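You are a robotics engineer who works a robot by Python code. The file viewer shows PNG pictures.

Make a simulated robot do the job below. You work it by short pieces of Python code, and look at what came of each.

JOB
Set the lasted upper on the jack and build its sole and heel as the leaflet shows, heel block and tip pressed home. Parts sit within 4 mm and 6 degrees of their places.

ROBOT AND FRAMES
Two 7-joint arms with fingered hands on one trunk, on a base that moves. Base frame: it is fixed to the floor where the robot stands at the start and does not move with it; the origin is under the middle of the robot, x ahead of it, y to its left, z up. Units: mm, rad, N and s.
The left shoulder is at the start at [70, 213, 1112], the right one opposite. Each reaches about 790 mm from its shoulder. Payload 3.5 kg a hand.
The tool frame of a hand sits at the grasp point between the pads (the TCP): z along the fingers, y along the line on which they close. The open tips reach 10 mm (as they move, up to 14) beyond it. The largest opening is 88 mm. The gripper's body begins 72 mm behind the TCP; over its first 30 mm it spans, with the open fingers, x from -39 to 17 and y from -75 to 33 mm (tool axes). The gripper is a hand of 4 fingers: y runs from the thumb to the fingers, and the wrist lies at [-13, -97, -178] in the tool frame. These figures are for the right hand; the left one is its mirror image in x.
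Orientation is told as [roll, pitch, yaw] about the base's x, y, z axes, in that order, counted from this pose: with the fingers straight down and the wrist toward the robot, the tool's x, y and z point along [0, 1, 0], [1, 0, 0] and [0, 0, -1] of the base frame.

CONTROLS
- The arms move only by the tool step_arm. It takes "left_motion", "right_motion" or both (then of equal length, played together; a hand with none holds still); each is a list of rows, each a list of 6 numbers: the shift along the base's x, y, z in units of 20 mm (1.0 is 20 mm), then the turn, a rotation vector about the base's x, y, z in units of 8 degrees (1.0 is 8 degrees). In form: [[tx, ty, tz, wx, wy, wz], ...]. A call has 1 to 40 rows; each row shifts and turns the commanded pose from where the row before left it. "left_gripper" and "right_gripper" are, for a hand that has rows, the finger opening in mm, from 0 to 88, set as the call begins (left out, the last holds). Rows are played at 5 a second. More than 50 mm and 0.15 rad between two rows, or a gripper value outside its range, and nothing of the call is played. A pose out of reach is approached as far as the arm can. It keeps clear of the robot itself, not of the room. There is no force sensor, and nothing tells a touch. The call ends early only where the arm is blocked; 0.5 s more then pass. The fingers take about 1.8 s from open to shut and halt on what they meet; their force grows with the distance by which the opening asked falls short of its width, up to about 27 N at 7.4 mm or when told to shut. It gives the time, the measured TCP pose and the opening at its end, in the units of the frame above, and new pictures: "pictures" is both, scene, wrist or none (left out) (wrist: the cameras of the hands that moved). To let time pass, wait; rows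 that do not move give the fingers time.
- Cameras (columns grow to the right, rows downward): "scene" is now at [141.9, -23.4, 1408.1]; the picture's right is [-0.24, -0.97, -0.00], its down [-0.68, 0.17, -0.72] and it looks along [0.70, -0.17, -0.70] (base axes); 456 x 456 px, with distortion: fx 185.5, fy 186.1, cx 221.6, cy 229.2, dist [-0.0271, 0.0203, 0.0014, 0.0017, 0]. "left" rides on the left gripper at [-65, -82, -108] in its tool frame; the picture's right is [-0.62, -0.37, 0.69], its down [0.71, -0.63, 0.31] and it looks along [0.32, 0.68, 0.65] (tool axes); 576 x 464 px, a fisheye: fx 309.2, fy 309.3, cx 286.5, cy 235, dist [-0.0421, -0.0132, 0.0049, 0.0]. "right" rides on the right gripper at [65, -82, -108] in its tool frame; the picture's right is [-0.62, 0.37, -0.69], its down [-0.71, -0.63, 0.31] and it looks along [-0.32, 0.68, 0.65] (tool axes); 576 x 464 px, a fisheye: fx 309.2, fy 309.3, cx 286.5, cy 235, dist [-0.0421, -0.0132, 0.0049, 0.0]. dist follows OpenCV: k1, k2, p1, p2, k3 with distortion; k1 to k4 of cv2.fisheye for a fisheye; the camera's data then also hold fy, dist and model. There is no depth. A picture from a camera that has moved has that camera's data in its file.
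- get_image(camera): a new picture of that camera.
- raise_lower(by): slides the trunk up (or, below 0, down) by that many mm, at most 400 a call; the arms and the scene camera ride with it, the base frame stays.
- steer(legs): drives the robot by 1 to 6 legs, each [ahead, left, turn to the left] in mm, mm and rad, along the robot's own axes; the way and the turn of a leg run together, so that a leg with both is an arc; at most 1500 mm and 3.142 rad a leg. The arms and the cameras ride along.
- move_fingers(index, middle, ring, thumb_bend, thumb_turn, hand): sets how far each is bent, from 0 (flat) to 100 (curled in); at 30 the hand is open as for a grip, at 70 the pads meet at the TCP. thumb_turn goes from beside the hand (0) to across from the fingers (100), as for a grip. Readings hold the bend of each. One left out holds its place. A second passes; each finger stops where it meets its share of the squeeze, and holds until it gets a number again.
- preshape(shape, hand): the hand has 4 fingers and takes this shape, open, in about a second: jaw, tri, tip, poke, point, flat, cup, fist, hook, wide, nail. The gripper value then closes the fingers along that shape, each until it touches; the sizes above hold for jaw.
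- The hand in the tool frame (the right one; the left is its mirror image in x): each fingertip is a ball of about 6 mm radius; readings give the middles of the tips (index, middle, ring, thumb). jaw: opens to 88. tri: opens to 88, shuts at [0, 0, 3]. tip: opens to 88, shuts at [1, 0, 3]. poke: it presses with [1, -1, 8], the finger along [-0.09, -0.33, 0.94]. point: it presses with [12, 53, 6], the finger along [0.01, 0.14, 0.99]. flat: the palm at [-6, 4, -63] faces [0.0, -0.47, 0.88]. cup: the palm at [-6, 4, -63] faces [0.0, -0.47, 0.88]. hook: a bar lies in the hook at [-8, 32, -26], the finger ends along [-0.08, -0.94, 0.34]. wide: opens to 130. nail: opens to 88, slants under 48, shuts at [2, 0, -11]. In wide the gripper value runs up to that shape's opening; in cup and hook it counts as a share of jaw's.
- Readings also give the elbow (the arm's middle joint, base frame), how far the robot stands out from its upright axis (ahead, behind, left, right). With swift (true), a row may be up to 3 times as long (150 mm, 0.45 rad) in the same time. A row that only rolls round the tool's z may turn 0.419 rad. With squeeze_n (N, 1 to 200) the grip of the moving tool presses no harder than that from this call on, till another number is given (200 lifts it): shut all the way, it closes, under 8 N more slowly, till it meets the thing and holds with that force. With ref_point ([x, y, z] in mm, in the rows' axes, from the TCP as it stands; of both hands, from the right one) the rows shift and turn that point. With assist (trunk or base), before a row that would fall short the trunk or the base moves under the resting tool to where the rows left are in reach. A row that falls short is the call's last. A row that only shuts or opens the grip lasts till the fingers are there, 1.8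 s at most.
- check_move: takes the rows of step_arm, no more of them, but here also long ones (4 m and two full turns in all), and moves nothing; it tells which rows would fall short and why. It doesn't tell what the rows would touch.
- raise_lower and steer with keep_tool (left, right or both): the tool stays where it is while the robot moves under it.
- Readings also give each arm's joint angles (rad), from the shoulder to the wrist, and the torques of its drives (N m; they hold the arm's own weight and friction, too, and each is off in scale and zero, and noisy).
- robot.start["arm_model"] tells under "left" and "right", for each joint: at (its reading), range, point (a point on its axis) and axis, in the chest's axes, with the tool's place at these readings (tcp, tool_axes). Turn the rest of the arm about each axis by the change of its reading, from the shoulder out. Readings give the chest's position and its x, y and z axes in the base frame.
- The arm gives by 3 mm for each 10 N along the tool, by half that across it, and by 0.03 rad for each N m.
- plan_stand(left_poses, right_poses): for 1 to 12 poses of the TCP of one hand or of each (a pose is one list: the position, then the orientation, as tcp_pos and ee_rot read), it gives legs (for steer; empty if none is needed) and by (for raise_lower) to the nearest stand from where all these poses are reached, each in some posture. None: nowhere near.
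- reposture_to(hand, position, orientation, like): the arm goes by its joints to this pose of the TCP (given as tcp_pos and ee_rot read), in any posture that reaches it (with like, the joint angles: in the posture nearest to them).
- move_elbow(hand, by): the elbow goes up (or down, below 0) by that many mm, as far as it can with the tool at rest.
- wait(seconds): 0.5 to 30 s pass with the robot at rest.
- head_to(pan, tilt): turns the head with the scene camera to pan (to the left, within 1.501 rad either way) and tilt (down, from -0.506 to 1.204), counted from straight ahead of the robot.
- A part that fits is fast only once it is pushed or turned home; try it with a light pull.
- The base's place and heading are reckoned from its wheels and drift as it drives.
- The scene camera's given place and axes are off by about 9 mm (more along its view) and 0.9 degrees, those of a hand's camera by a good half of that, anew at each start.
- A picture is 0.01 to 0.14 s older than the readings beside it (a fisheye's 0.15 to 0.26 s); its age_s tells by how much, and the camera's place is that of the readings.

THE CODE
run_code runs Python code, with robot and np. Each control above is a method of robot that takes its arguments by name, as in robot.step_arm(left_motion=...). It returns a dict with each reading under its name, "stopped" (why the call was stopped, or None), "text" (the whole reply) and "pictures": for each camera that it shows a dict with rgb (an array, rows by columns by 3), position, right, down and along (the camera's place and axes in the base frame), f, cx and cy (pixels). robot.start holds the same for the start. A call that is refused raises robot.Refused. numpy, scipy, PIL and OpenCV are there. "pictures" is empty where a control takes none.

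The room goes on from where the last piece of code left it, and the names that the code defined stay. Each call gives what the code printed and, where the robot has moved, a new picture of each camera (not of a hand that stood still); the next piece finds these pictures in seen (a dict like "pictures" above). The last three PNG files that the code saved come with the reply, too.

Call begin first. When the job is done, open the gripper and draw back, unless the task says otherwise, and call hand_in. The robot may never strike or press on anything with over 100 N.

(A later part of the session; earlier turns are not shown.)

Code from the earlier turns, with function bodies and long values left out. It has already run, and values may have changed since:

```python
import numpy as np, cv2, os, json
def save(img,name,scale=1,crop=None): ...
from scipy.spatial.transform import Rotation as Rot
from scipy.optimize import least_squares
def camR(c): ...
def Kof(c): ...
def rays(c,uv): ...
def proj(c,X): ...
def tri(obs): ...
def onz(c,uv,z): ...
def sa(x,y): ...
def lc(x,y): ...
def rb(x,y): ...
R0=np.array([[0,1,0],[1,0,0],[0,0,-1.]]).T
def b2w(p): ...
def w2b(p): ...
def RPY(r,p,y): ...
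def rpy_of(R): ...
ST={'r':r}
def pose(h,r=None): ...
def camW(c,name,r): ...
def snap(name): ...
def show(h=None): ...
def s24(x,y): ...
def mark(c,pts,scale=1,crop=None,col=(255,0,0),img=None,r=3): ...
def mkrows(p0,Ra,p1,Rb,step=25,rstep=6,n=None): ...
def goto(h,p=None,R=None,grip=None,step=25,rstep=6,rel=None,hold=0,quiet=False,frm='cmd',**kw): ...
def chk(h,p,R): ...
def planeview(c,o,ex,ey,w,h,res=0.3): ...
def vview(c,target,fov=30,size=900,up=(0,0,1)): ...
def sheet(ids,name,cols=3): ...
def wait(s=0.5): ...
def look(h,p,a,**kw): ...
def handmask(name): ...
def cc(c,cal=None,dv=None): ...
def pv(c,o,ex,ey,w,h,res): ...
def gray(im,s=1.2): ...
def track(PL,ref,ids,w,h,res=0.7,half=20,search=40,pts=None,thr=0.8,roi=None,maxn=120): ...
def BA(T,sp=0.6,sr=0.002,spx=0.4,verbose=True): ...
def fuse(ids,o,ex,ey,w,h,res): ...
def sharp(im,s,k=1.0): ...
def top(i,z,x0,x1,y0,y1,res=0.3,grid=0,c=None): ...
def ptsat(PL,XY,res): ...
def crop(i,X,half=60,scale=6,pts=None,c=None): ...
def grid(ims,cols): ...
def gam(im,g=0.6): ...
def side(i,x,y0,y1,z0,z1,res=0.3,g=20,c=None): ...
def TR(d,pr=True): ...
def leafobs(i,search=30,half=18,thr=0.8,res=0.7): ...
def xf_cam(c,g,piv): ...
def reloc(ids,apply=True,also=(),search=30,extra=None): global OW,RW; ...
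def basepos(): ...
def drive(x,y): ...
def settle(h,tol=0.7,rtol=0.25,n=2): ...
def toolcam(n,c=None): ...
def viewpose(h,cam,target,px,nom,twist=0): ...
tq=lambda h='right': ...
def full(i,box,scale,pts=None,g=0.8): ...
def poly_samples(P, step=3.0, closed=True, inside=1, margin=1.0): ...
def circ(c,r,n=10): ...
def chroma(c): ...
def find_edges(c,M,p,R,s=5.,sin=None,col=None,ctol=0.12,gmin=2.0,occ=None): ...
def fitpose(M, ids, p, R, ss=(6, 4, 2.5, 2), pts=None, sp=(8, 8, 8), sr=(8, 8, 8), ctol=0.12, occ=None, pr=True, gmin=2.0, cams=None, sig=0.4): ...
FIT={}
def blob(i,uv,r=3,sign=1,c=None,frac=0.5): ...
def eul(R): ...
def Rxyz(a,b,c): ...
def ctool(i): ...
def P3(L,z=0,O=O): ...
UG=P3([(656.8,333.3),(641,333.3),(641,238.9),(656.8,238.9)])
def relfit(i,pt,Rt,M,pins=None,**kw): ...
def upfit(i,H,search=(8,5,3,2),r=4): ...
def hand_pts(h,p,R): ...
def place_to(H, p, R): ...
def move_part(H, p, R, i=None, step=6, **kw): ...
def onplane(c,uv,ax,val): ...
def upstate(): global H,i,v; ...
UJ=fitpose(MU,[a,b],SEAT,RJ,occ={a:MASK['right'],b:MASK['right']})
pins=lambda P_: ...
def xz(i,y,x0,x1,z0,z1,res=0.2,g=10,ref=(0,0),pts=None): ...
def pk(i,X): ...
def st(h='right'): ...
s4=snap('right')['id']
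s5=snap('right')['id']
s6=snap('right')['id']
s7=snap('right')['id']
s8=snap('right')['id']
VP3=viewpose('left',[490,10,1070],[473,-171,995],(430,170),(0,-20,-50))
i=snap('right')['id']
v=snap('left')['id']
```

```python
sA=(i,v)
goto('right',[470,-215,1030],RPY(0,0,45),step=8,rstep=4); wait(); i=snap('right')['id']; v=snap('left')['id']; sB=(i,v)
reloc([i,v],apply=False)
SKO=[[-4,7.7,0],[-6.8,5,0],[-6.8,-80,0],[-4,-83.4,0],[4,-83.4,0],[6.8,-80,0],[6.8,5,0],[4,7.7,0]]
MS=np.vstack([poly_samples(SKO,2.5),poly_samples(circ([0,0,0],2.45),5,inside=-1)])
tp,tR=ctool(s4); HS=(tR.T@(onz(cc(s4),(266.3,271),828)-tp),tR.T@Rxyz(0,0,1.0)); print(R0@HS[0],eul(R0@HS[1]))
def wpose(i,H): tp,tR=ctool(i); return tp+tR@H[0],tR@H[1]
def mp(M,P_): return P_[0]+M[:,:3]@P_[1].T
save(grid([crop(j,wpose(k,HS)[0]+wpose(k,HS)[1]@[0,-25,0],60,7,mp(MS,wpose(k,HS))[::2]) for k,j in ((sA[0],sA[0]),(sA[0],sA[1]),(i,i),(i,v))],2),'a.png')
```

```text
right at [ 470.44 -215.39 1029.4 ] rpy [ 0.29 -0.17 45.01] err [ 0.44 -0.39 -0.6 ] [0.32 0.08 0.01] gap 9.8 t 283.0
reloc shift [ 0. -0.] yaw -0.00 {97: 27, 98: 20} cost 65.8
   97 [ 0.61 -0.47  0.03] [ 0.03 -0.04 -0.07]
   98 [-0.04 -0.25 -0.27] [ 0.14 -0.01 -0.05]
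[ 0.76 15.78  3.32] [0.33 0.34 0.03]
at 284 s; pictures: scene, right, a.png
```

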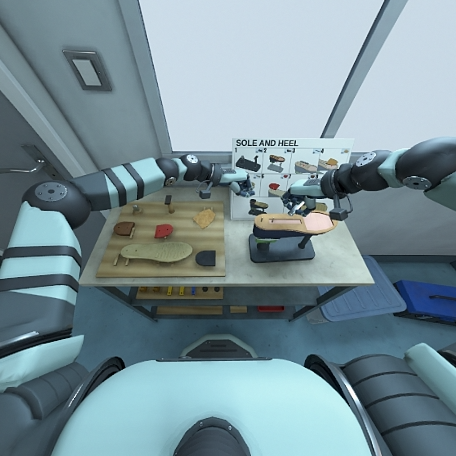

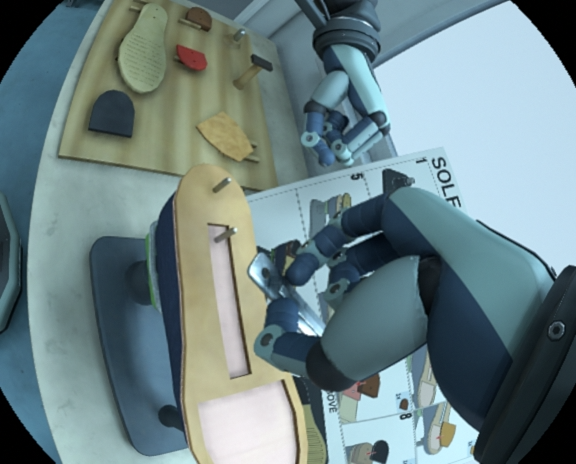

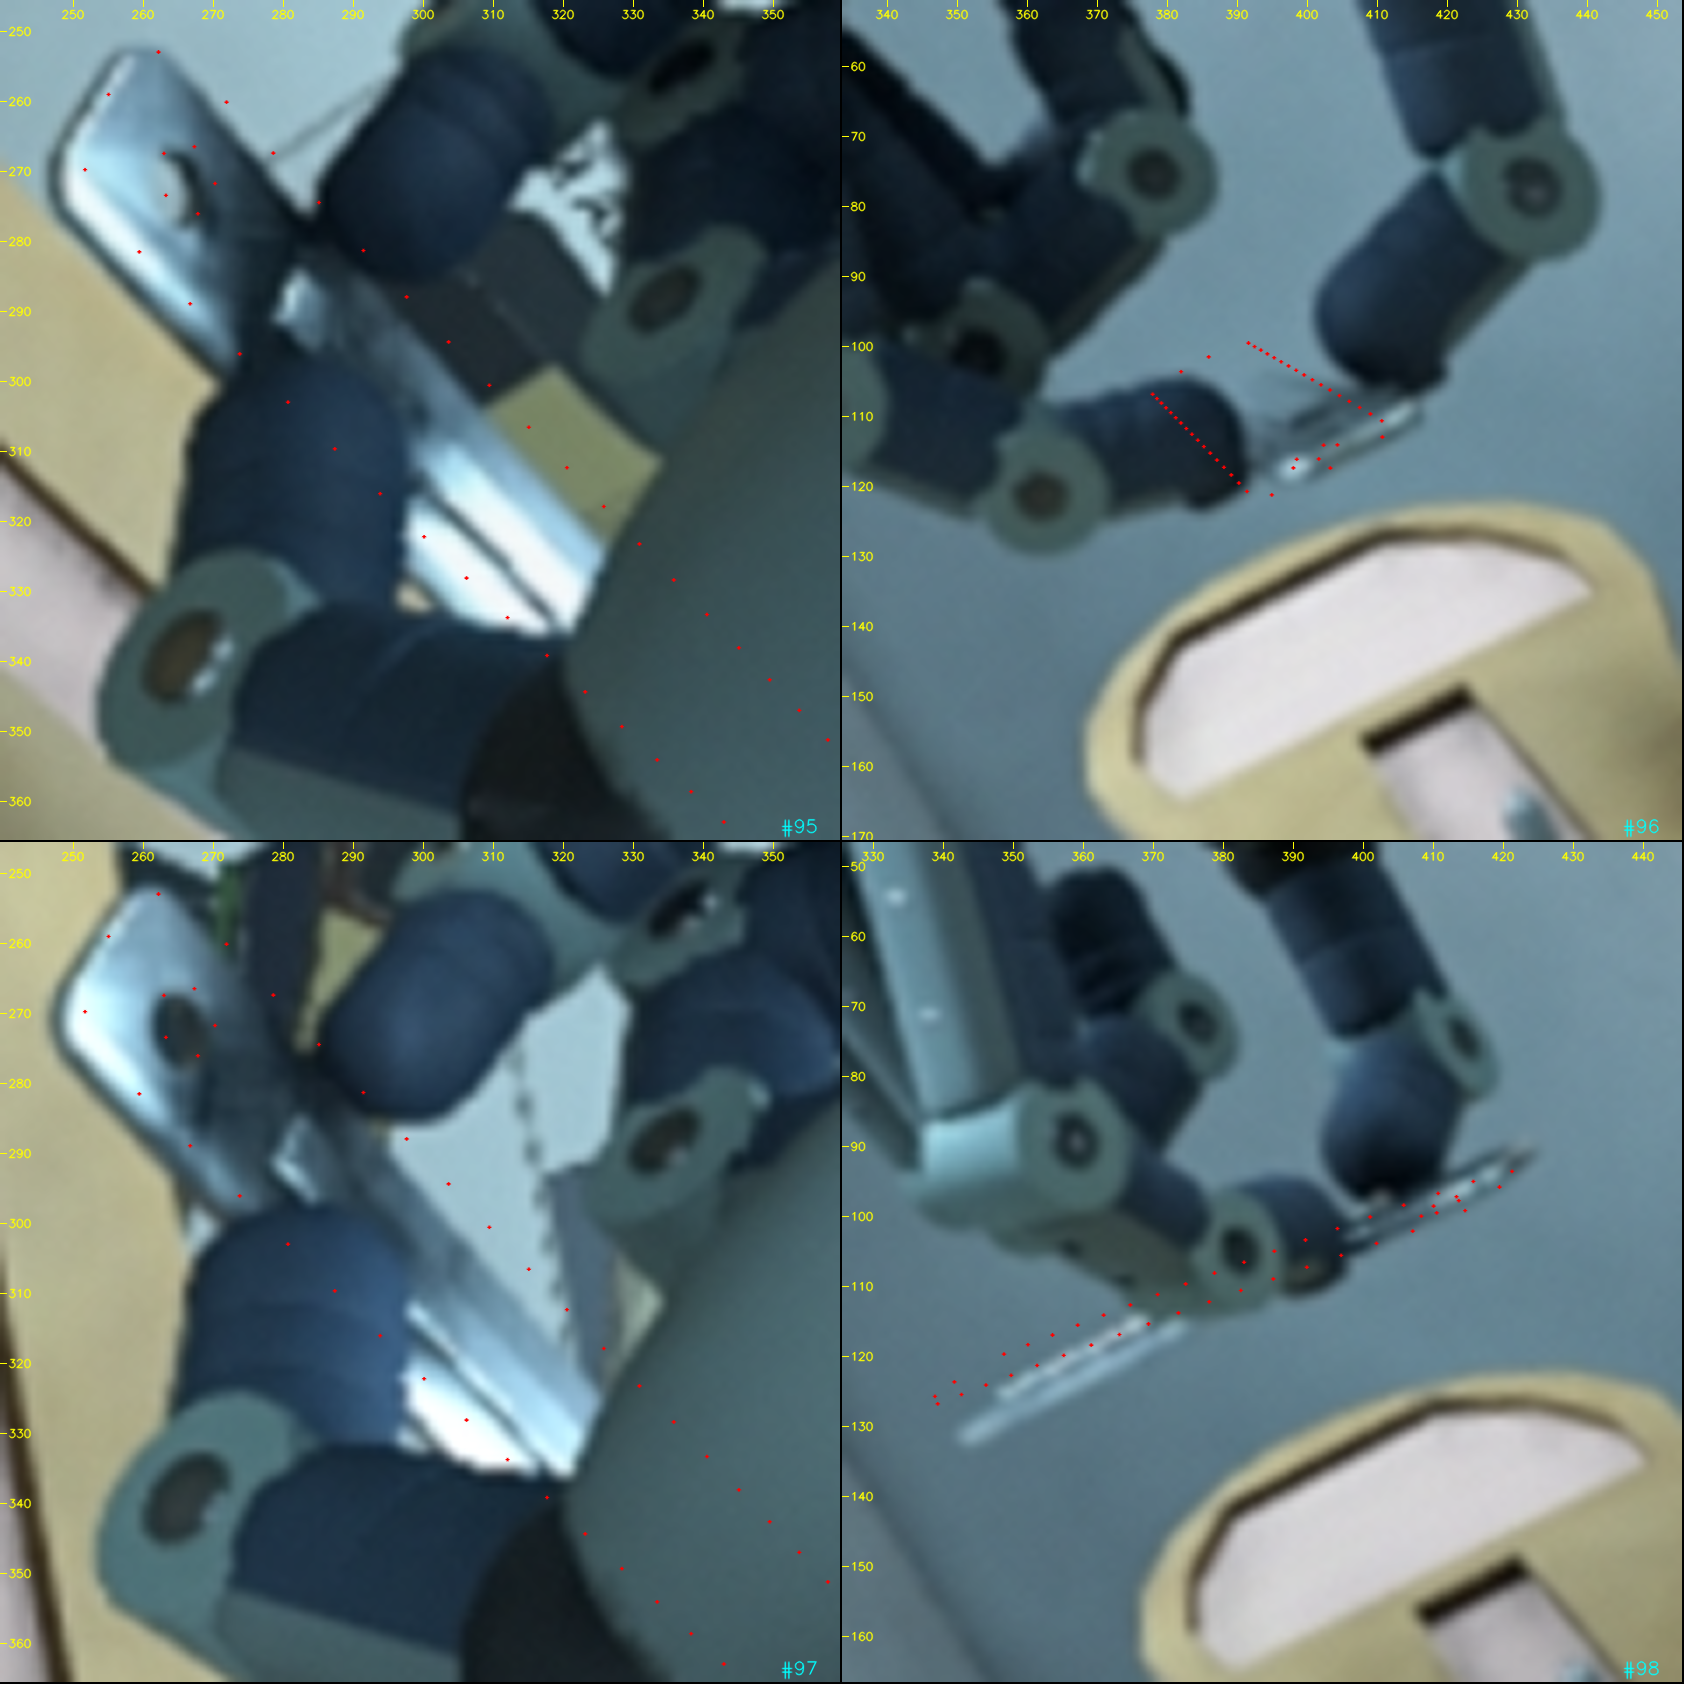

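```python
def relcam(j,k):
    # camera of view j in the tool frame of the right hand at the time of (right) view k
    tp,tR=ctool(k); c=cc(j); d=dict(c); d['position']=tR.T@(c['position']-tp)
    for q in ('right','down','along'): d[q]=tR.T@c[q]
    return d
def inhand(M,pairs,H,edge_ids,pts=None,**kw):
    cams={}
    for k,j in pairs: cams[k]=relcam(k,k); cams[j]=relcam(j,k)
    H=fitpose(M,edge_ids,H[0],H[1],pts=pts,cams=cams,pr=False,**kw)
    print('in hand',R0@H[0],eul(R0@H[1]),'sd',FIT['sd'],{i:int(o[0].sum()) for i,o in FIT['ob'].items()})
    for i_,X,uv,sg in (pts or []): print('    pt',i_,proj(cams[i_],H[0]+H[1]@np.array(X,float))-uv)
    return H
def occm(polys,base=None):
    m=np.full((464,576),255,np.uint8) if base is None else base.copy()
    for p_ in polys: cv2.fillPoly(m,[np.array(p_,np.int32)],0)
    return m
OCN=occm([[(268,296),(285,292),(300,305),(300,330),(322,332),(330,305),(420,250),(576,260),(576,464),(250,464)],[(280,268),(300,240),(400,180),(420,260),(330,292),(290,290)]])
HS=inhand(MS,[sA,sB],HS,[92],pts=[(97,[0,0,0],(265,272.3),.4),(96,[0,7.7,0],(407,113),1),(98,[0,7.7,0],(423.5,91.7),1.5),(98,[5.5,-82,-1],(350,131.5),1)],ss=(),ctol=0)
RU=Rxyz(0,0,-0.85); PF=np.array([473.7,-171.0,997.2]); PRr=np.array([474.1,-137.9,997.1])
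goto('right',[474,-190,1030],RPY(0,0,0),step=8,rstep=4); wait(); i=snap('right')['id']
move_part(HS,PF+[0,0,10],RU,i=i); 
VP4=viewpose('left',[495,-15,1115],[473,-171,995],(430,190),(0,-10,-50)); print(VP4[0],rpy_of(VP4[1]),hand_pts('left',*VP4))
goto('left',*VP4,step=10); wait()
i=snap('right')['id']; v=snap('left')['id']; reloc([i,v],apply=False); P_=wpose(i,HS); print(P_[0],eul(P_[1]))
save(grid([crop(j,P_[0]+[0,-15,-5],60,7,np.vstack([mp(MS,P_)[::2],PF,PRr])) for j in (i,v)],2),'a.png')
```

```text
in hand [-1.75 16.93  4.87] [ 6.88  4.26 -3.09] sd [0.26 0.32 0.39 7.92 0.68 1.05] {}
    pt 97 [-0.47  0.15]
    pt 96 [-2.43 -0.63]
    pt 98 [-3.36 -0.46]
    pt 98 [-0.67 -0.06]
right at [ 474.27 -190.78 1030.  ] rpy [-0.17 -0.17 -0.02] err [ 0.27 -0.78 -0.  ] [-0.17 -0.17 -0.02] gap 9.8 t 286.4
  shift [  2.15   1.54 -24.19] turn [-6.93 -3.75  2.38]
right at [ 476.79 -188.58 1005.5 ] rpy [-6.93 -3.61  2.84] err [ 0.64 -0.12 -0.31] [ 0.09 -0.01  0.24] gap 9.8 t 288.3
[ 551.42 -109.87 1014.13] [-23.04 -12.5  -66.59] [[ 566.12 -163.29 1020.75]
 [ 591.27 -154.55 1011.85]
 [ 528.12  -62.96  995.94]
 [ 492.78  -18.58 1118.25]
 [ 575.06   40.99 1148.09]
 [ 586.54 -122.03 1085.67]]
left at [ 551.05 -112.31 1013.1 ] rpy [-23.15 -12.55 -66.37] err [-0.37 -2.45 -1.03] [-0.09  0.07  0.19] gap 0.1 t 289.3
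reloc shift [ 0. -0.] yaw 0.00 {100: 42, 101: 31} cost 77.2
   100 [ 0.08 -0.39  0.22] [-0.1   0.    0.01]
   101 [ 0.17 -0.47 -0.3 ] [0.11 0.03 0.04]
[ 474.54 -171.68 1007.72] [ 0.14  0.23 -0.8 ]
at 290 s; pictures: scene, right, left, a.png
```

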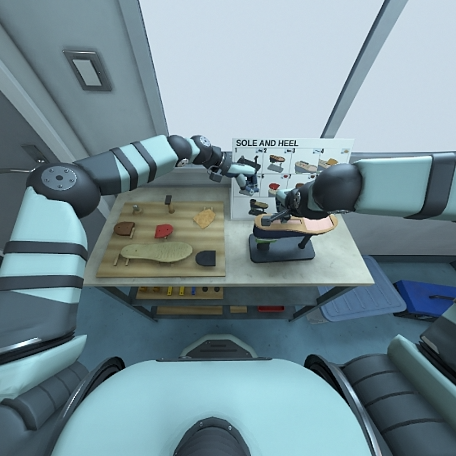

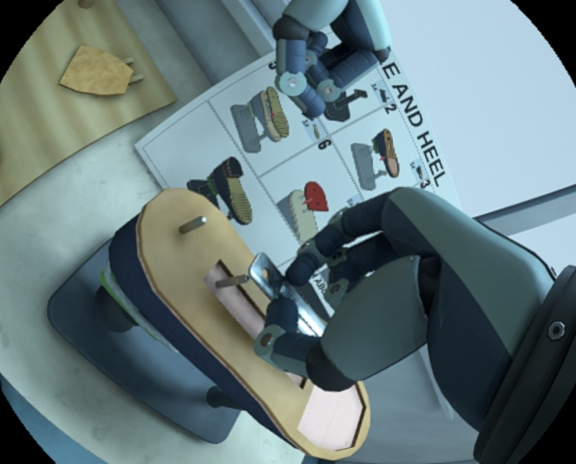

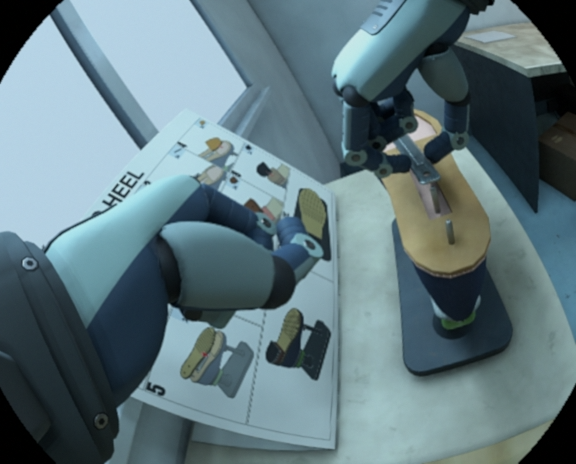

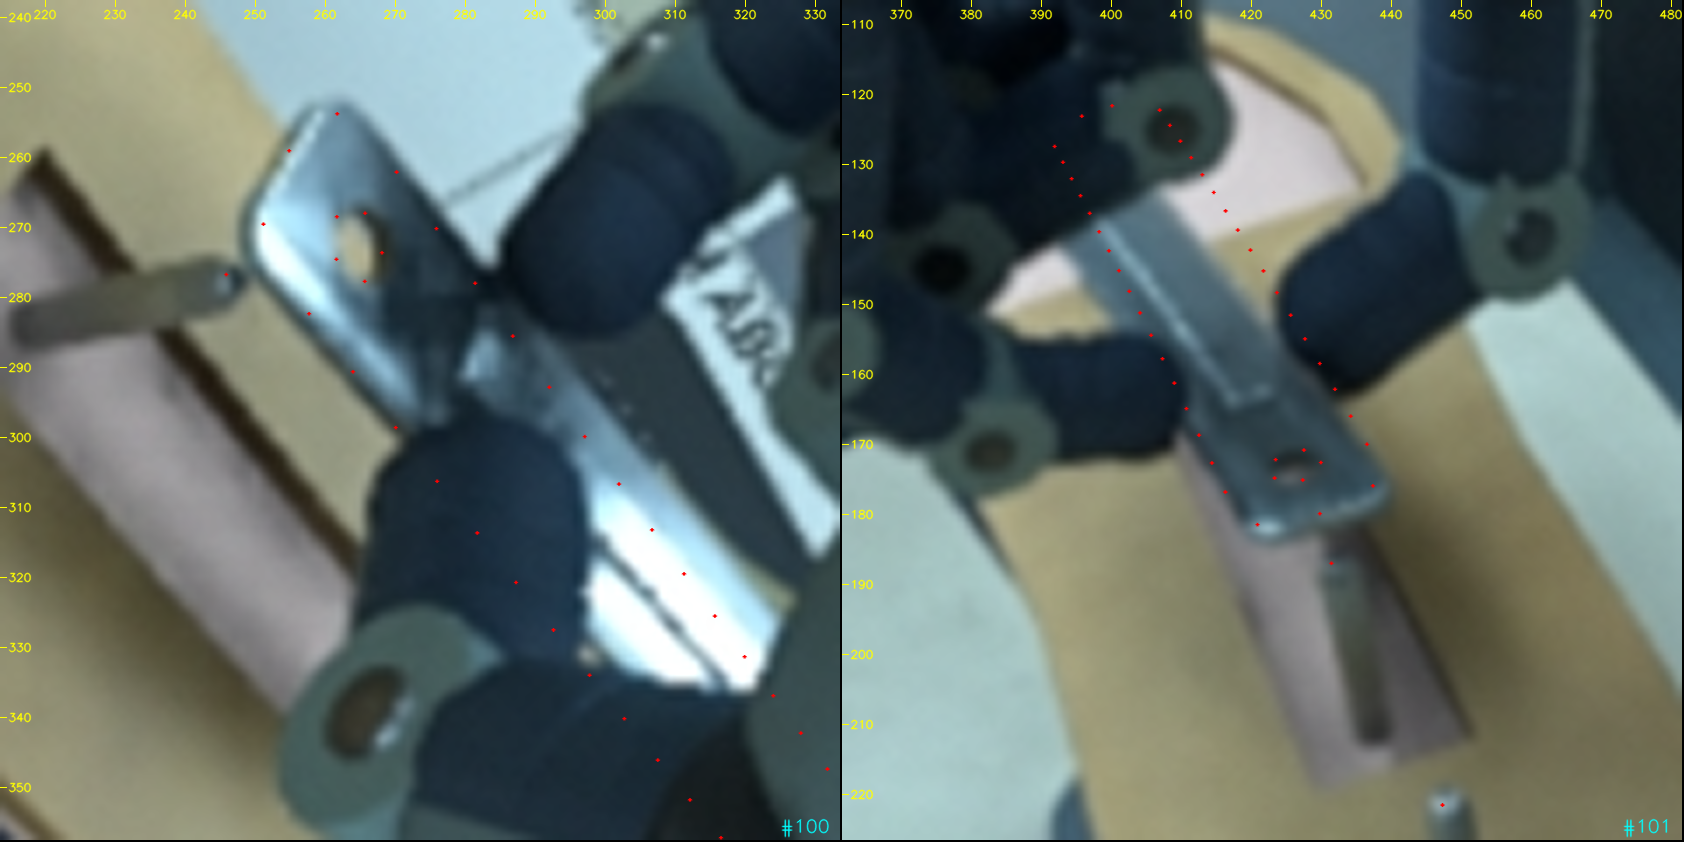

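```python
def linepts(cam,P_,a,b,uv):
    # signed pixel distance of uv from the image of the model segment a-b
    q=proj(cam,P_[0]+np.linspace(a,b,40)@P_[1].T); k=np.argmin(np.linalg.norm(q[:-1]-uv,axis=1)); t=q[k+1]-q[k]; t/=np.linalg.norm(t)
    return (uv[0]-q[k,0])*t[1]-(uv[1]-q[k,1])*t[0]
def manfit(P0,pts=(),lines=(),sp=(8,8,8),sr=(8,8,8),cams=None):
    p0,Ra=P0; cam=lambda j:(cams or {}).get(j) or cc(j)
    C={q[0]:cam(q[0]) for q in list(pts)+list(lines)}
    def PR(x): return p0+x[:3],Rot.from_rotvec(np.radians(x[3:])).as_matrix()@Ra
    def f(x):
        P_=PR(x)
        return np.r_[np.concatenate([(proj(C[j],P_[0]+P_[1]@np.array(X,float))-uv)/s for j,X,uv,s in pts]) if pts else [],[linepts(C[j],P_,np.array(a,float),np.array(b,float),np.array(uv,float))/s for j,a,b,uv,s in lines],x/np.r_[sp,sr]]
    s=least_squares(f,np.zeros(6),diff_step=None); P_=PR(s.x)
    print('manfit',P_[0],eul(P_[1]),'sd',np.sqrt(np.diag(np.linalg.inv(s.jac.T@s.jac))),'res',s.fun[:-6].round(1)); return P_
def toH(i,P_): tp,tR=ctool(i); return tR.T@(P_[0]-tp),tR.T@P_[1]
FAR=([6.8,7,0],[6.8,-83,0]); NEAR=([-6.8,7,0],[-6.8,-83,0])
P1=manfit(wpose(i,HS),pts=[(100,[0,0,0],(265.3,273),.3),(101,[0,0,0],(426,173.3),.3)],
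  lines=[(100,*FAR,(270,259.5),.5),(100,*FAR,(279,271.5),.5),(100,*FAR,(307.5,304.5),.5),(100,*FAR,(322,321.5),.5),(100,*NEAR,(257,281),.7),(100,*NEAR,(270,296.5),.7),(100,*NEAR,(301,331),.7),
         (101,*FAR,(392.5,143.5),.5),(101,*FAR,(400,153.5),.5),(101,*FAR,(415,174),.7),(101,*NEAR,(409,137),.5),(101,*NEAR,(421,152.3),.5),(101,*NEAR,(437,172.5),.5)])
HS=toH(i,P1); print(R0@HS[0],eul(R0@HS[1]))
pf=TR({100:(246.3,278),101:(432.3,187.5)})
save(grid([crop(j,P1[0]+[0,-15,-5],60,7,np.vstack([mp(MS,P1)[::2],PF,PRr])) for j in (i,v)]+[crop(j,wpose(k,HS)[0]+wpose(k,HS)[1]@[0,-25,0],60,7,mp(MS,wpose(k,HS))[::2]) for k,j in (sA,sB)],2),'a.png')
```

```text
manfit [ 474.88 -172.16 1007.57] [-0.29 -4.8   4.85] sd [0.13 0.16 0.15 0.42 1.32 0.27] res [-0.4 -0.6 -1.2 -0.9  0.8 -0.7  0.4  0.3  1.6  0.4 -1.   0.7  0.2 -1.  -0.9  0.5  0.7]
[-1.45 16.46  4.64] [ 6.8  -1.41  1.91]
[ 473.37 -171.38  996.79] [0.9, 0.7]
at 290 s; pictures: a.png
```

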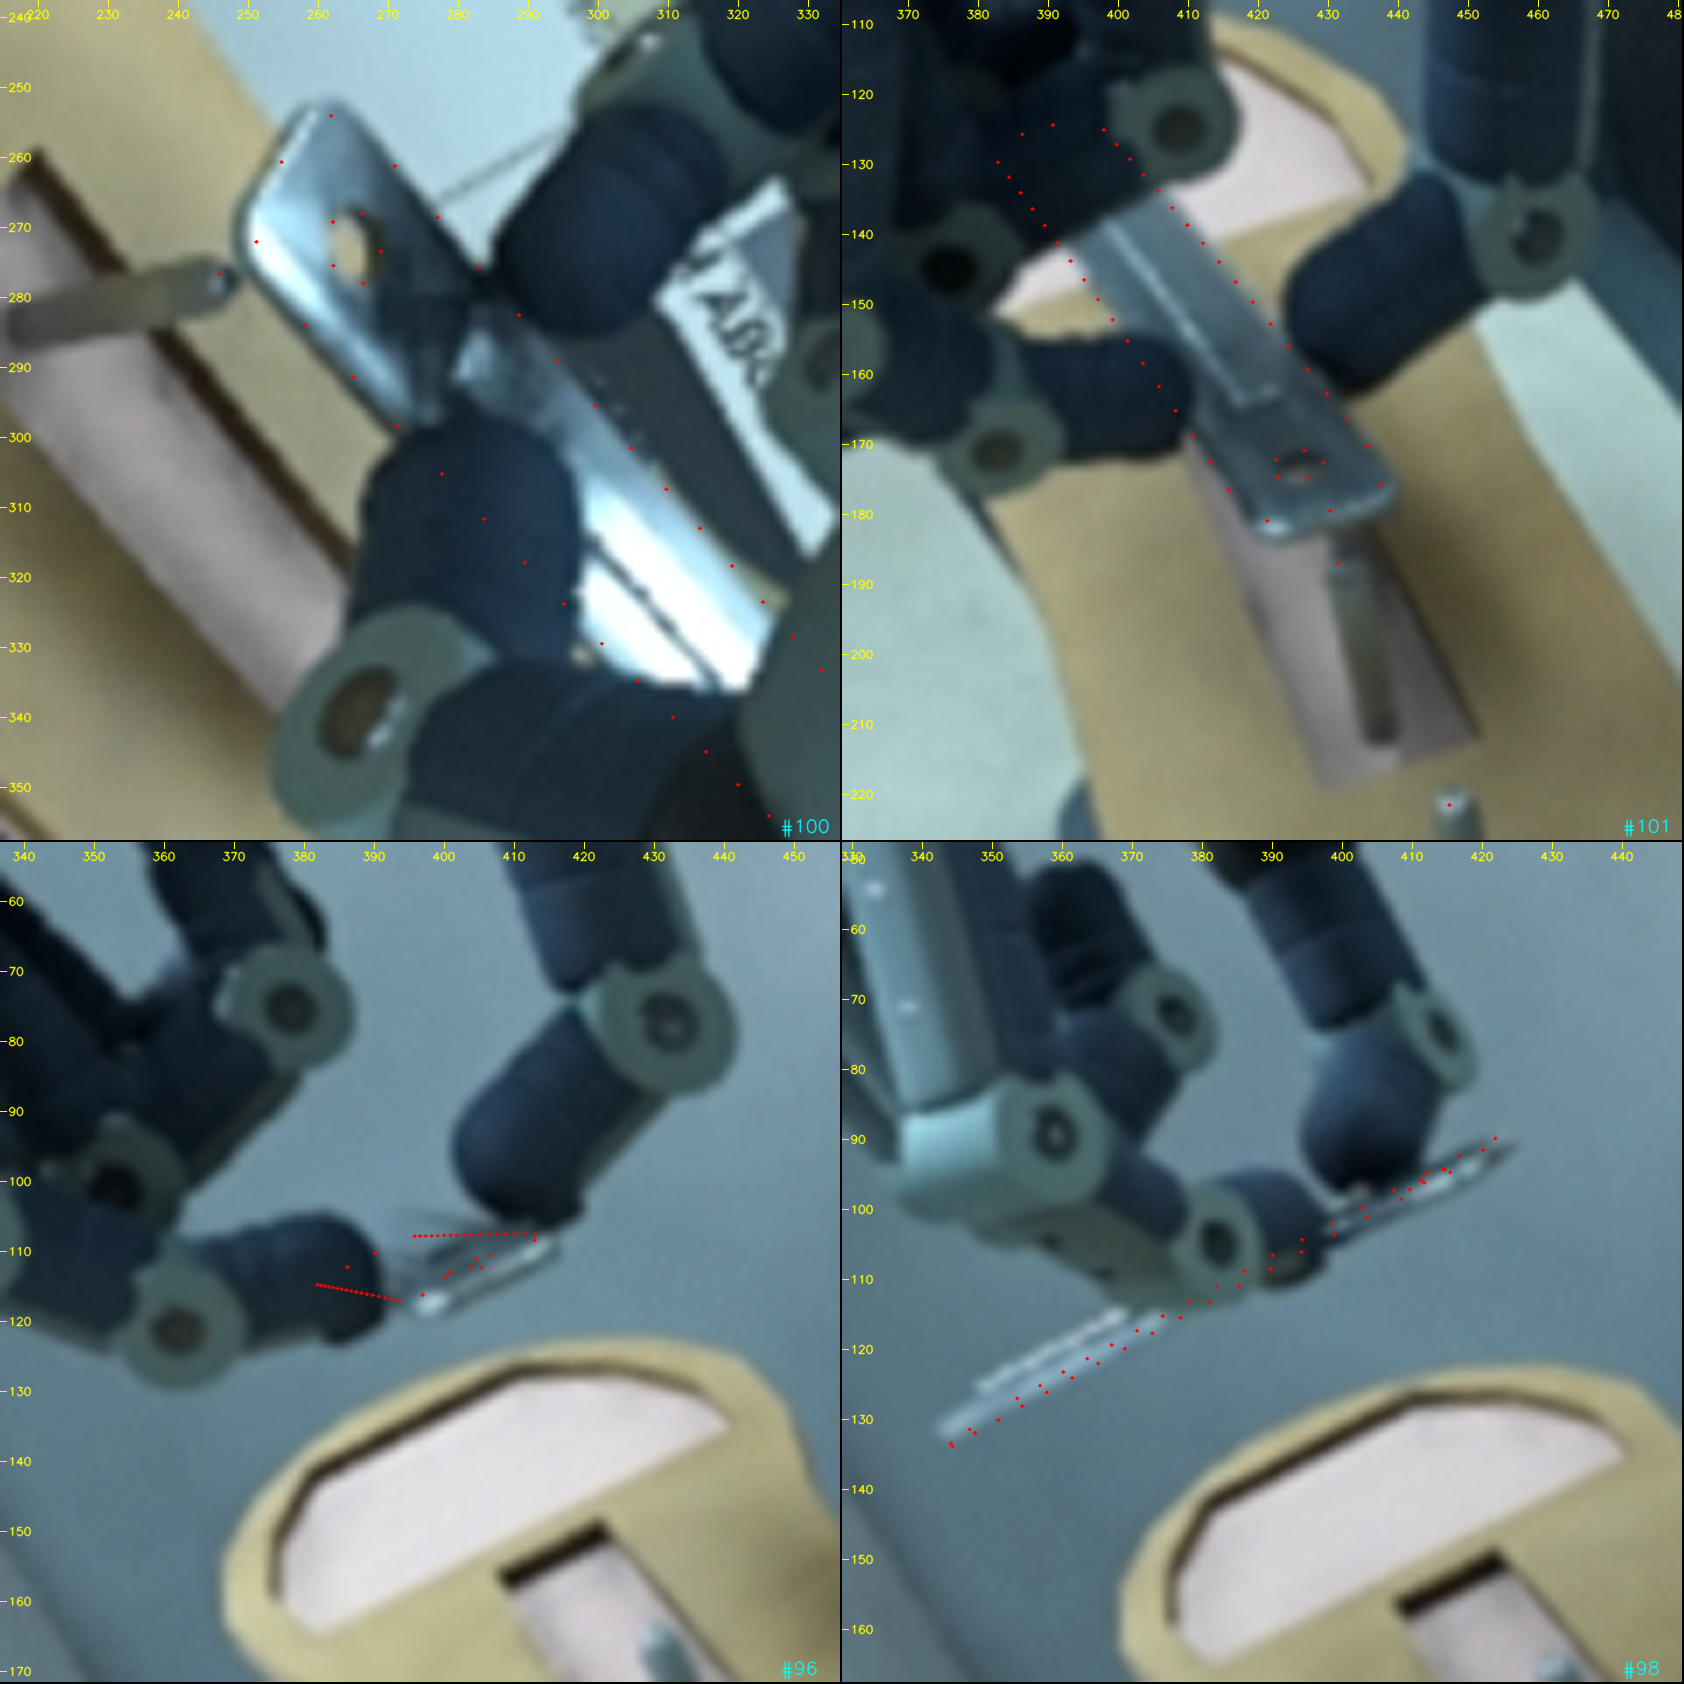

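```python
HS=(HS[0],R0.T@Rxyz(6.0,-0.7,1.7))
move_part(HS,pf+[0,0,6.5],RU,i=i,step=2); wait()
i=snap('right')['id']; v=snap('left')['id']; reloc([i,v],apply=False); P_=wpose(i,HS); print(P_[0],eul(P_[1]))
save(grid([crop(j,P_[0]+[0,-12,-5],45,9,np.vstack([mp(MS,P_)[::2],PF,PRr])) for j in (i,v)],2),'a.png')
```

```text
shift [-3.28  0.68 -4.67] turn [ 0.93  4.16 -5.37]
right at [ 474.59 -187.79 1001.5 ] rpy [-5.84  0.23 -2.6 ] err [ 1.73 -0.    0.35] [ 0.24 -0.34  0.19] gap 9.8 t 290.8
reloc shift [ 0. -0.] yaw 0.00 {102: 51, 103: 31} cost 88.2
   102 [ 0.96 -0.33 -0.34] [-0.02  0.02  0.  ]
   103 [-0.02 -0.69 -0.24] [0.09 0.02 0.01]
[ 474.08 -171.17 1004.18] [ 0.09 -0.35 -1.02]
at 291 s; pictures: scene, right, a.png
```

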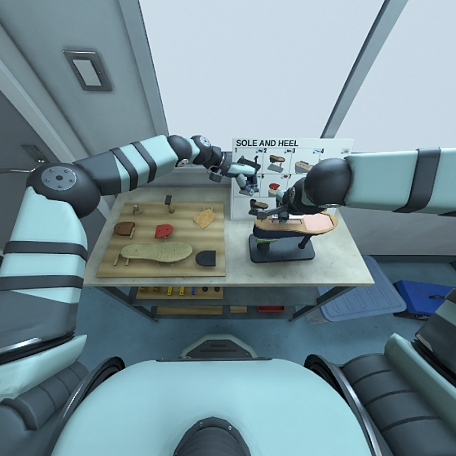

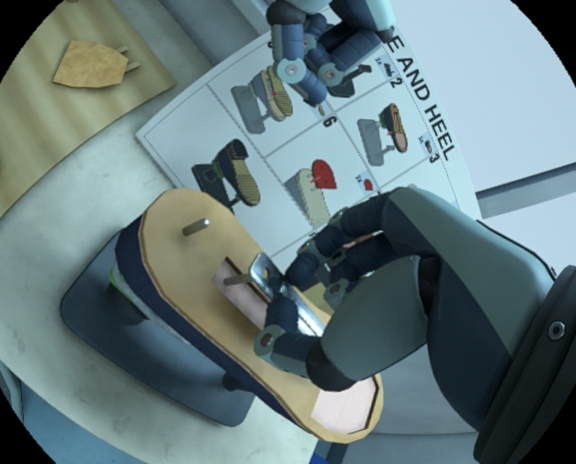

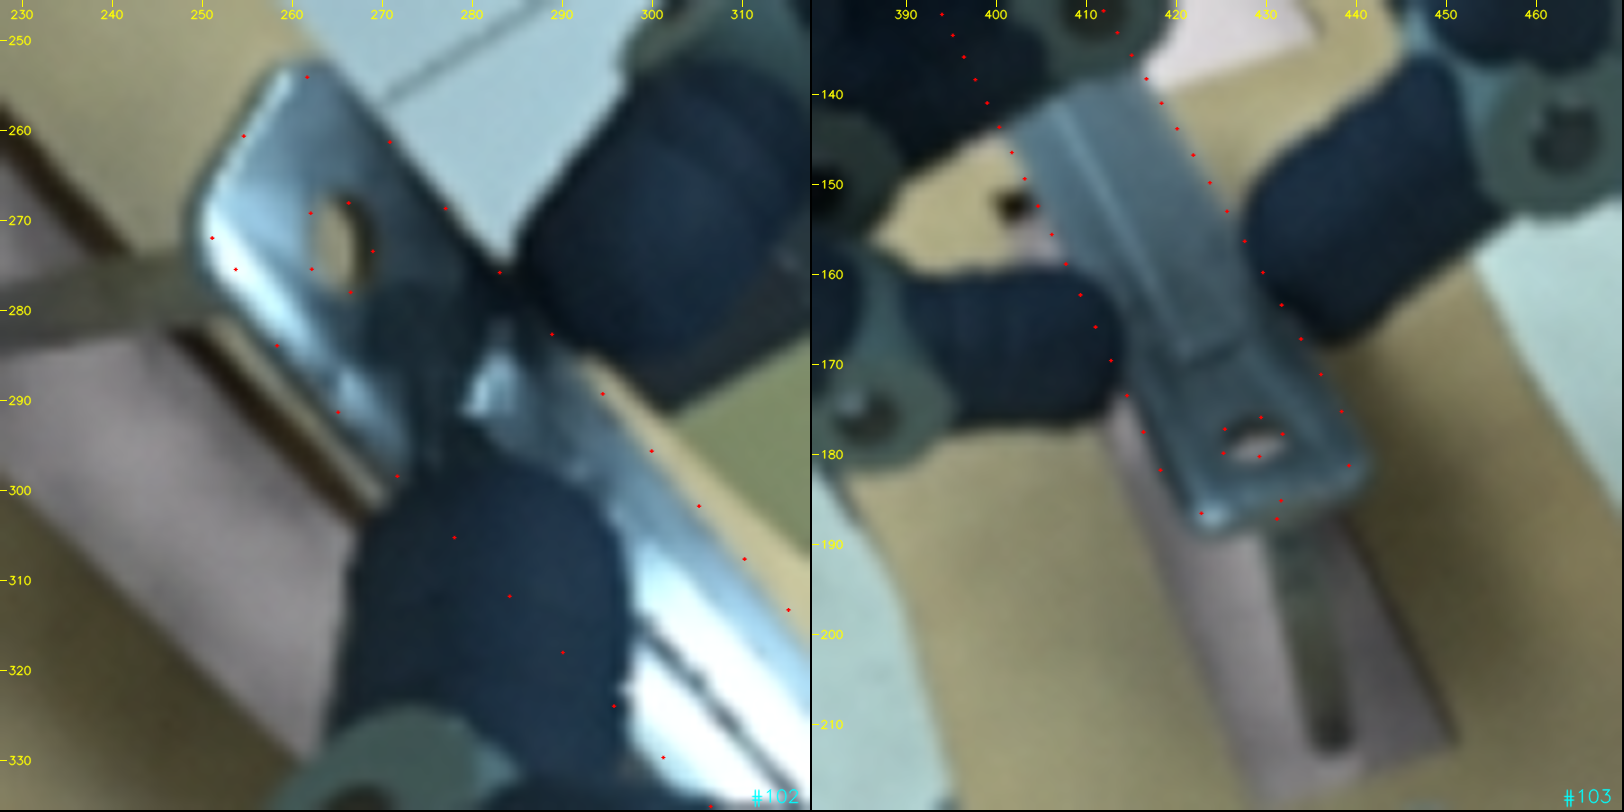

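```python
def pinref(i,v,pr=True):
    d={j:blob(j,pk(j,PRr),3) for j in (i,v)}
    if pr: print('   rear pin px',d)
    return TR(d,pr)-PRr
off=pinref(100,101); print(off,'front-rear',pf-(PRr+off))
off=pinref(i,v); hole=TR({i:(265.3,273),v:(428.7,178.4)}); e=hole-off-PF; print('hole-pin',e)
goto('right',rel=[-e[0],-e[1],-2.5],step=2); wait()
i=snap('right')['id']; v=snap('left')['id']; P_=wpose(i,HS); st()
save(grid([crop(j,P_[0]+[0,0,-5],35,11) for j in (i,v)],2),'a.png')
```

```text
rear pin px {100: array([203.79, 219.  ]), 101: array([447.19, 221.45])}
[ 474.23 -138.31  997.09] [0.6, 0.5]
[ 0.13 -0.41 -0.01] front-rear [ -0.86 -33.08  -0.29]
   rear pin px {102: array([206.54, 221.55]), 103: array([446.74, 221.81])}
[ 474.32 -138.17  996.98] [0.4, 0.3]
[ 473.91 -171.1  1004.15] [0.4, 0.3]
hole-pin [-0.01  0.16  7.08]
right at [ 473.53 -189.23  999.4 ] rpy [-5.84  0.11 -2.6 ] err [ 0.66 -1.28  0.75] [ 0.23 -0.46  0.19] gap 9.8 t 291.9
   z 999.4 cmd 998.6 tq [ 7.78 -2.14  4.51 -2.68  0.08  0.54 -0.02] gap 9.8 tips [3.7, 8.6, -10.9] [1.9, -14.0, -11.8]
at 292 s; pictures: scene, right, a.png
```

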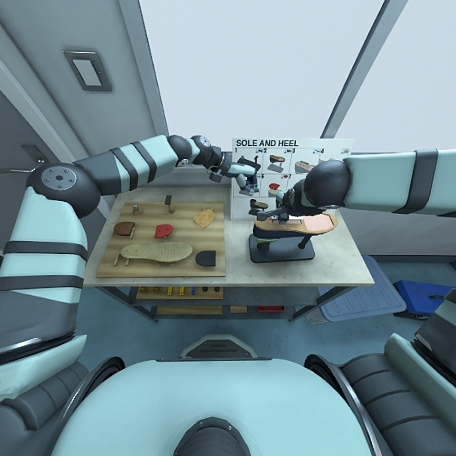

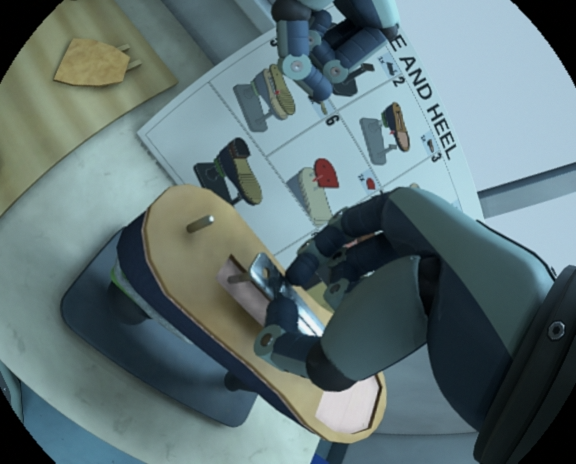

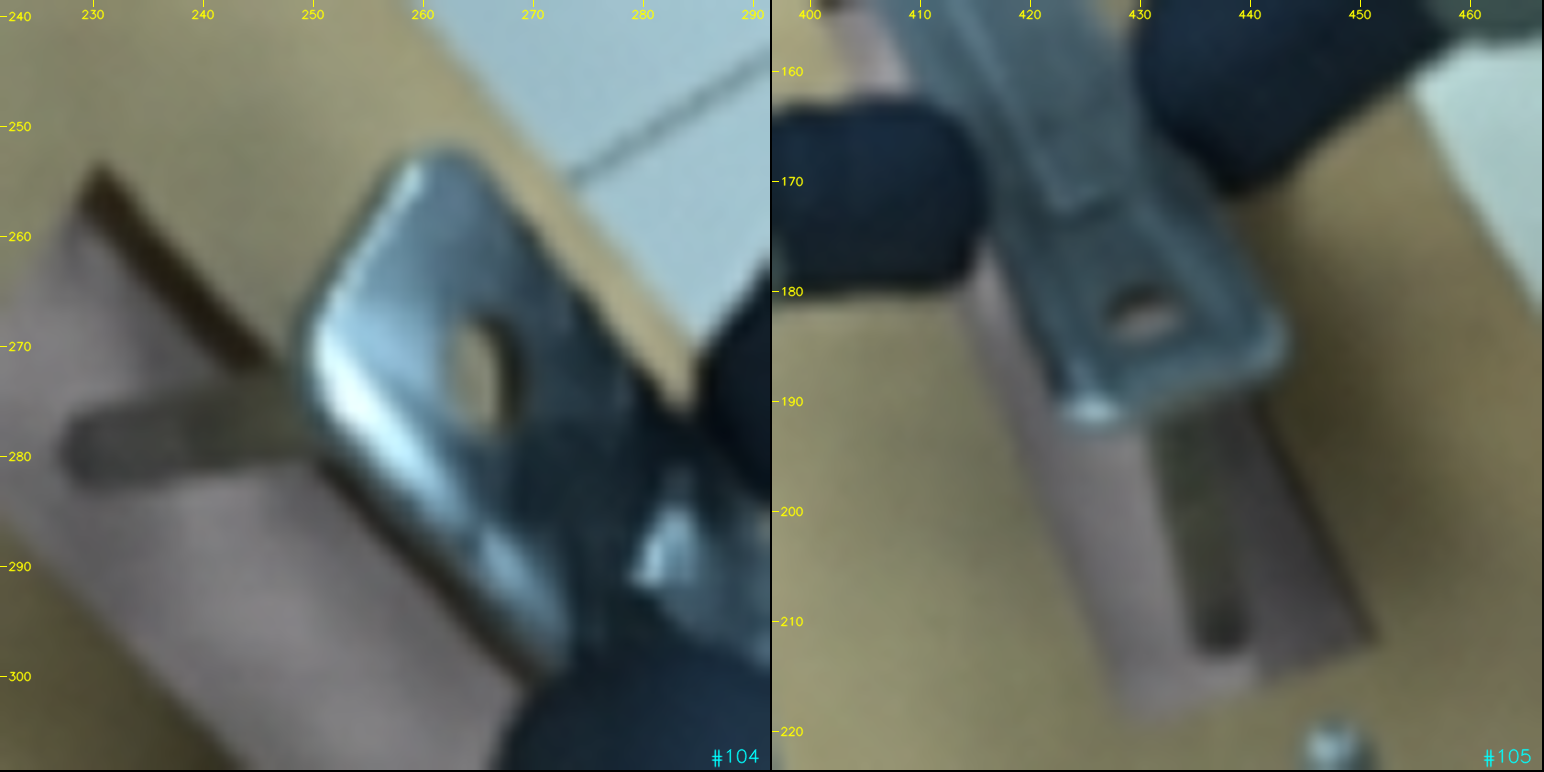

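```python
ims=[]
for dz in (3,3):
    goto('right',rel=[0,0,-dz],step=1.5,quiet=True); wait()
    i=snap('right')['id']; v=snap('left')['id']; P_=wpose(i,HS); st(); print(P_[0])
    ims+=[crop(j,P_[0]+[0,0,-3],35,9) for j in (i,v)]
save(grid(ims,2),'a.png')
```

```text
z 994.5 cmd 995.6 tq [ 7.96 -2.31  4.39 -2.39  0.05  0.52 -0.01] gap 9.8 tips [3.7, 8.6, -10.9] [1.9, -14.0, -11.8]
[ 472.67 -170.61  997.79]
   z 992.5 cmd 992.6 tq [ 7.74 -2.63  4.27 -2.25  0.08  0.53 -0.06] gap 9.8 tips [3.7, 8.6, -10.9] [1.9, -14.0, -11.8]
[ 473.43 -171.72  996.7 ]
at 295 s; pictures: scene, right, a.png
```

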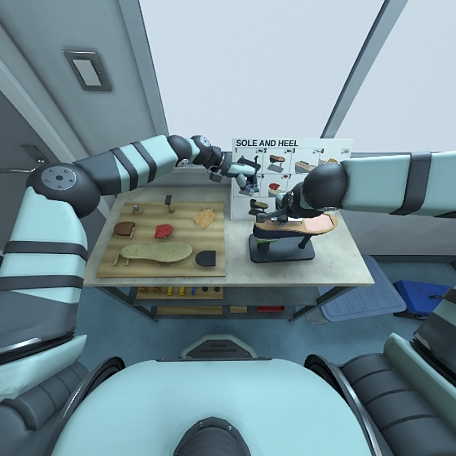

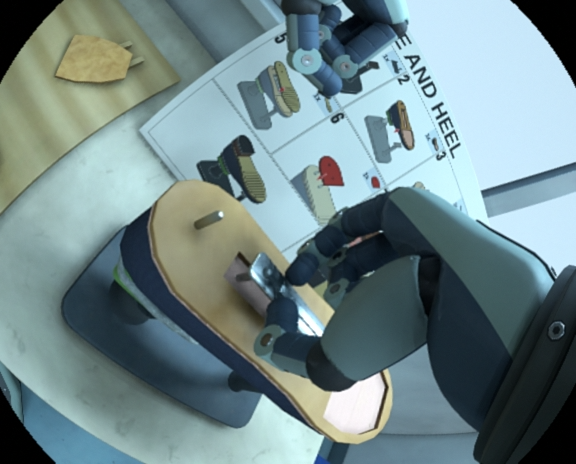

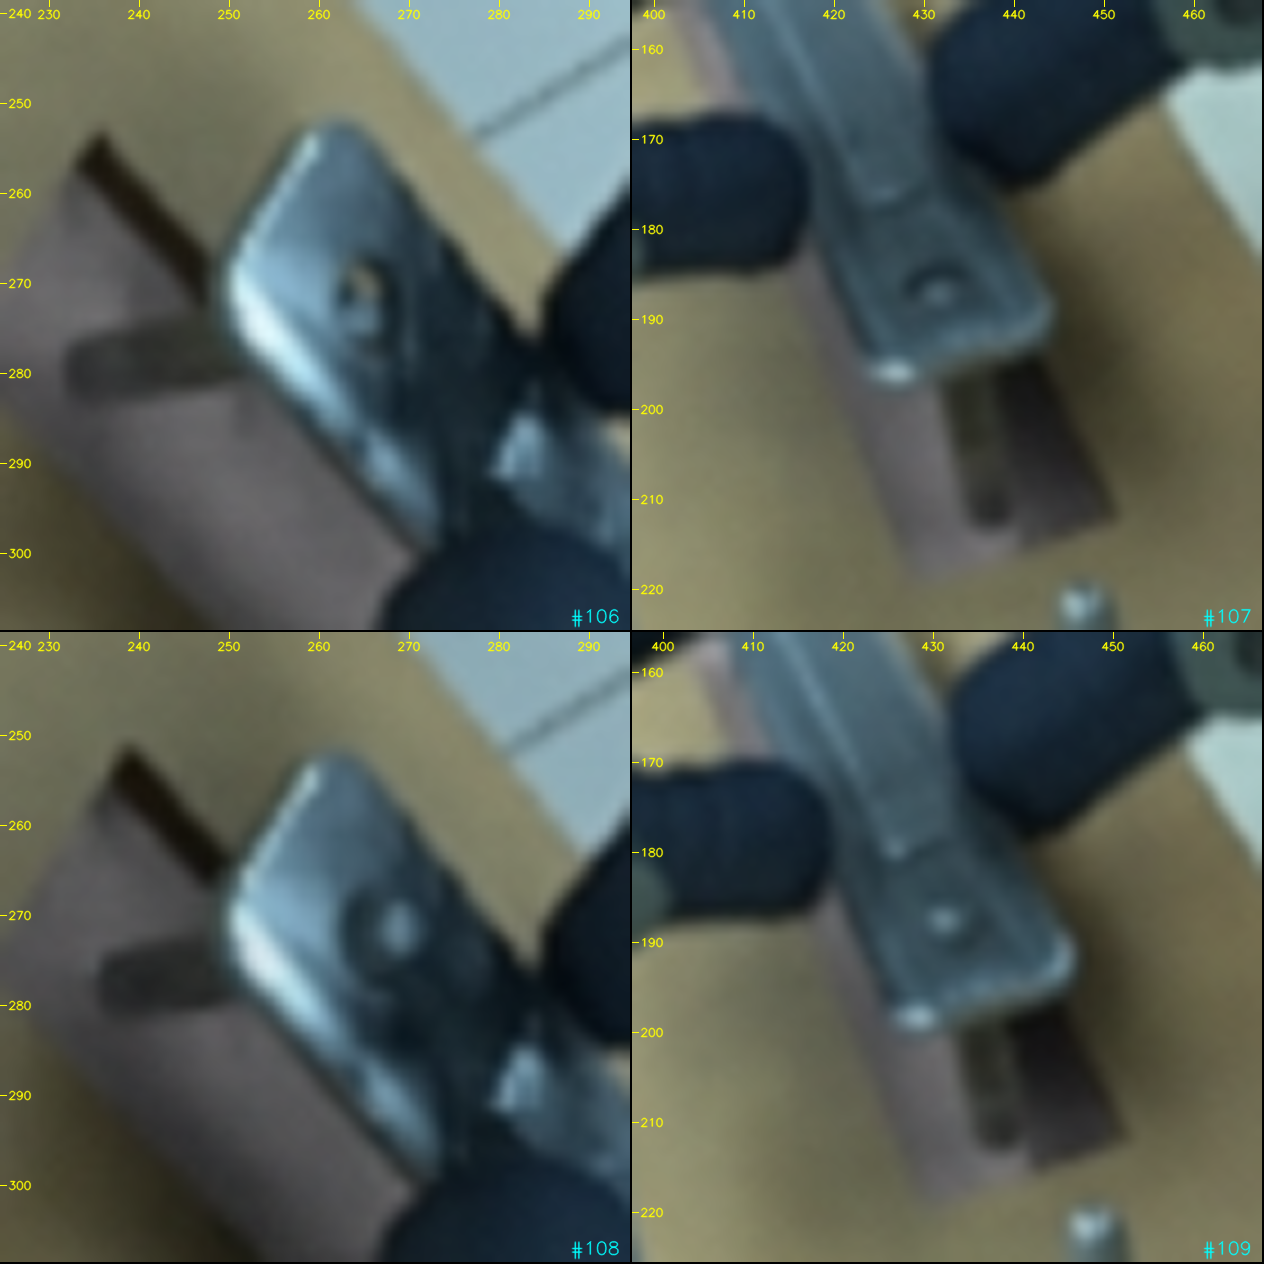

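```python
goto('right',rel=[0,0,-10],step=2,quiet=True); wait()
i=snap('right')['id']; v=snap('left')['id']; P_=wpose(i,HS); st(); print(P_[0],eul(P_[1]))
G_=UJ[0]+np.vstack([poly_samples(UG,3)[:,:3]])@UJ[1].T
Q=(P_[0],RU)
save(grid([crop(j,P_[0]+[0,-25,-3],60,7,mp(MS,Q)[::2]) for j in (i,v)],2),'a.png')
```

```text
z 982.8 cmd 982.6 tq [ 7.7  -2.32  4.38 -2.09  0.05  0.52 -0.04] gap 9.8 tips [3.7, 8.6, -10.9] [1.9, -14.0, -11.8]
[ 472.82 -171.06  985.92] [ 0.15 -0.4  -0.94]
at 297 s; pictures: scene, right, a.png
```

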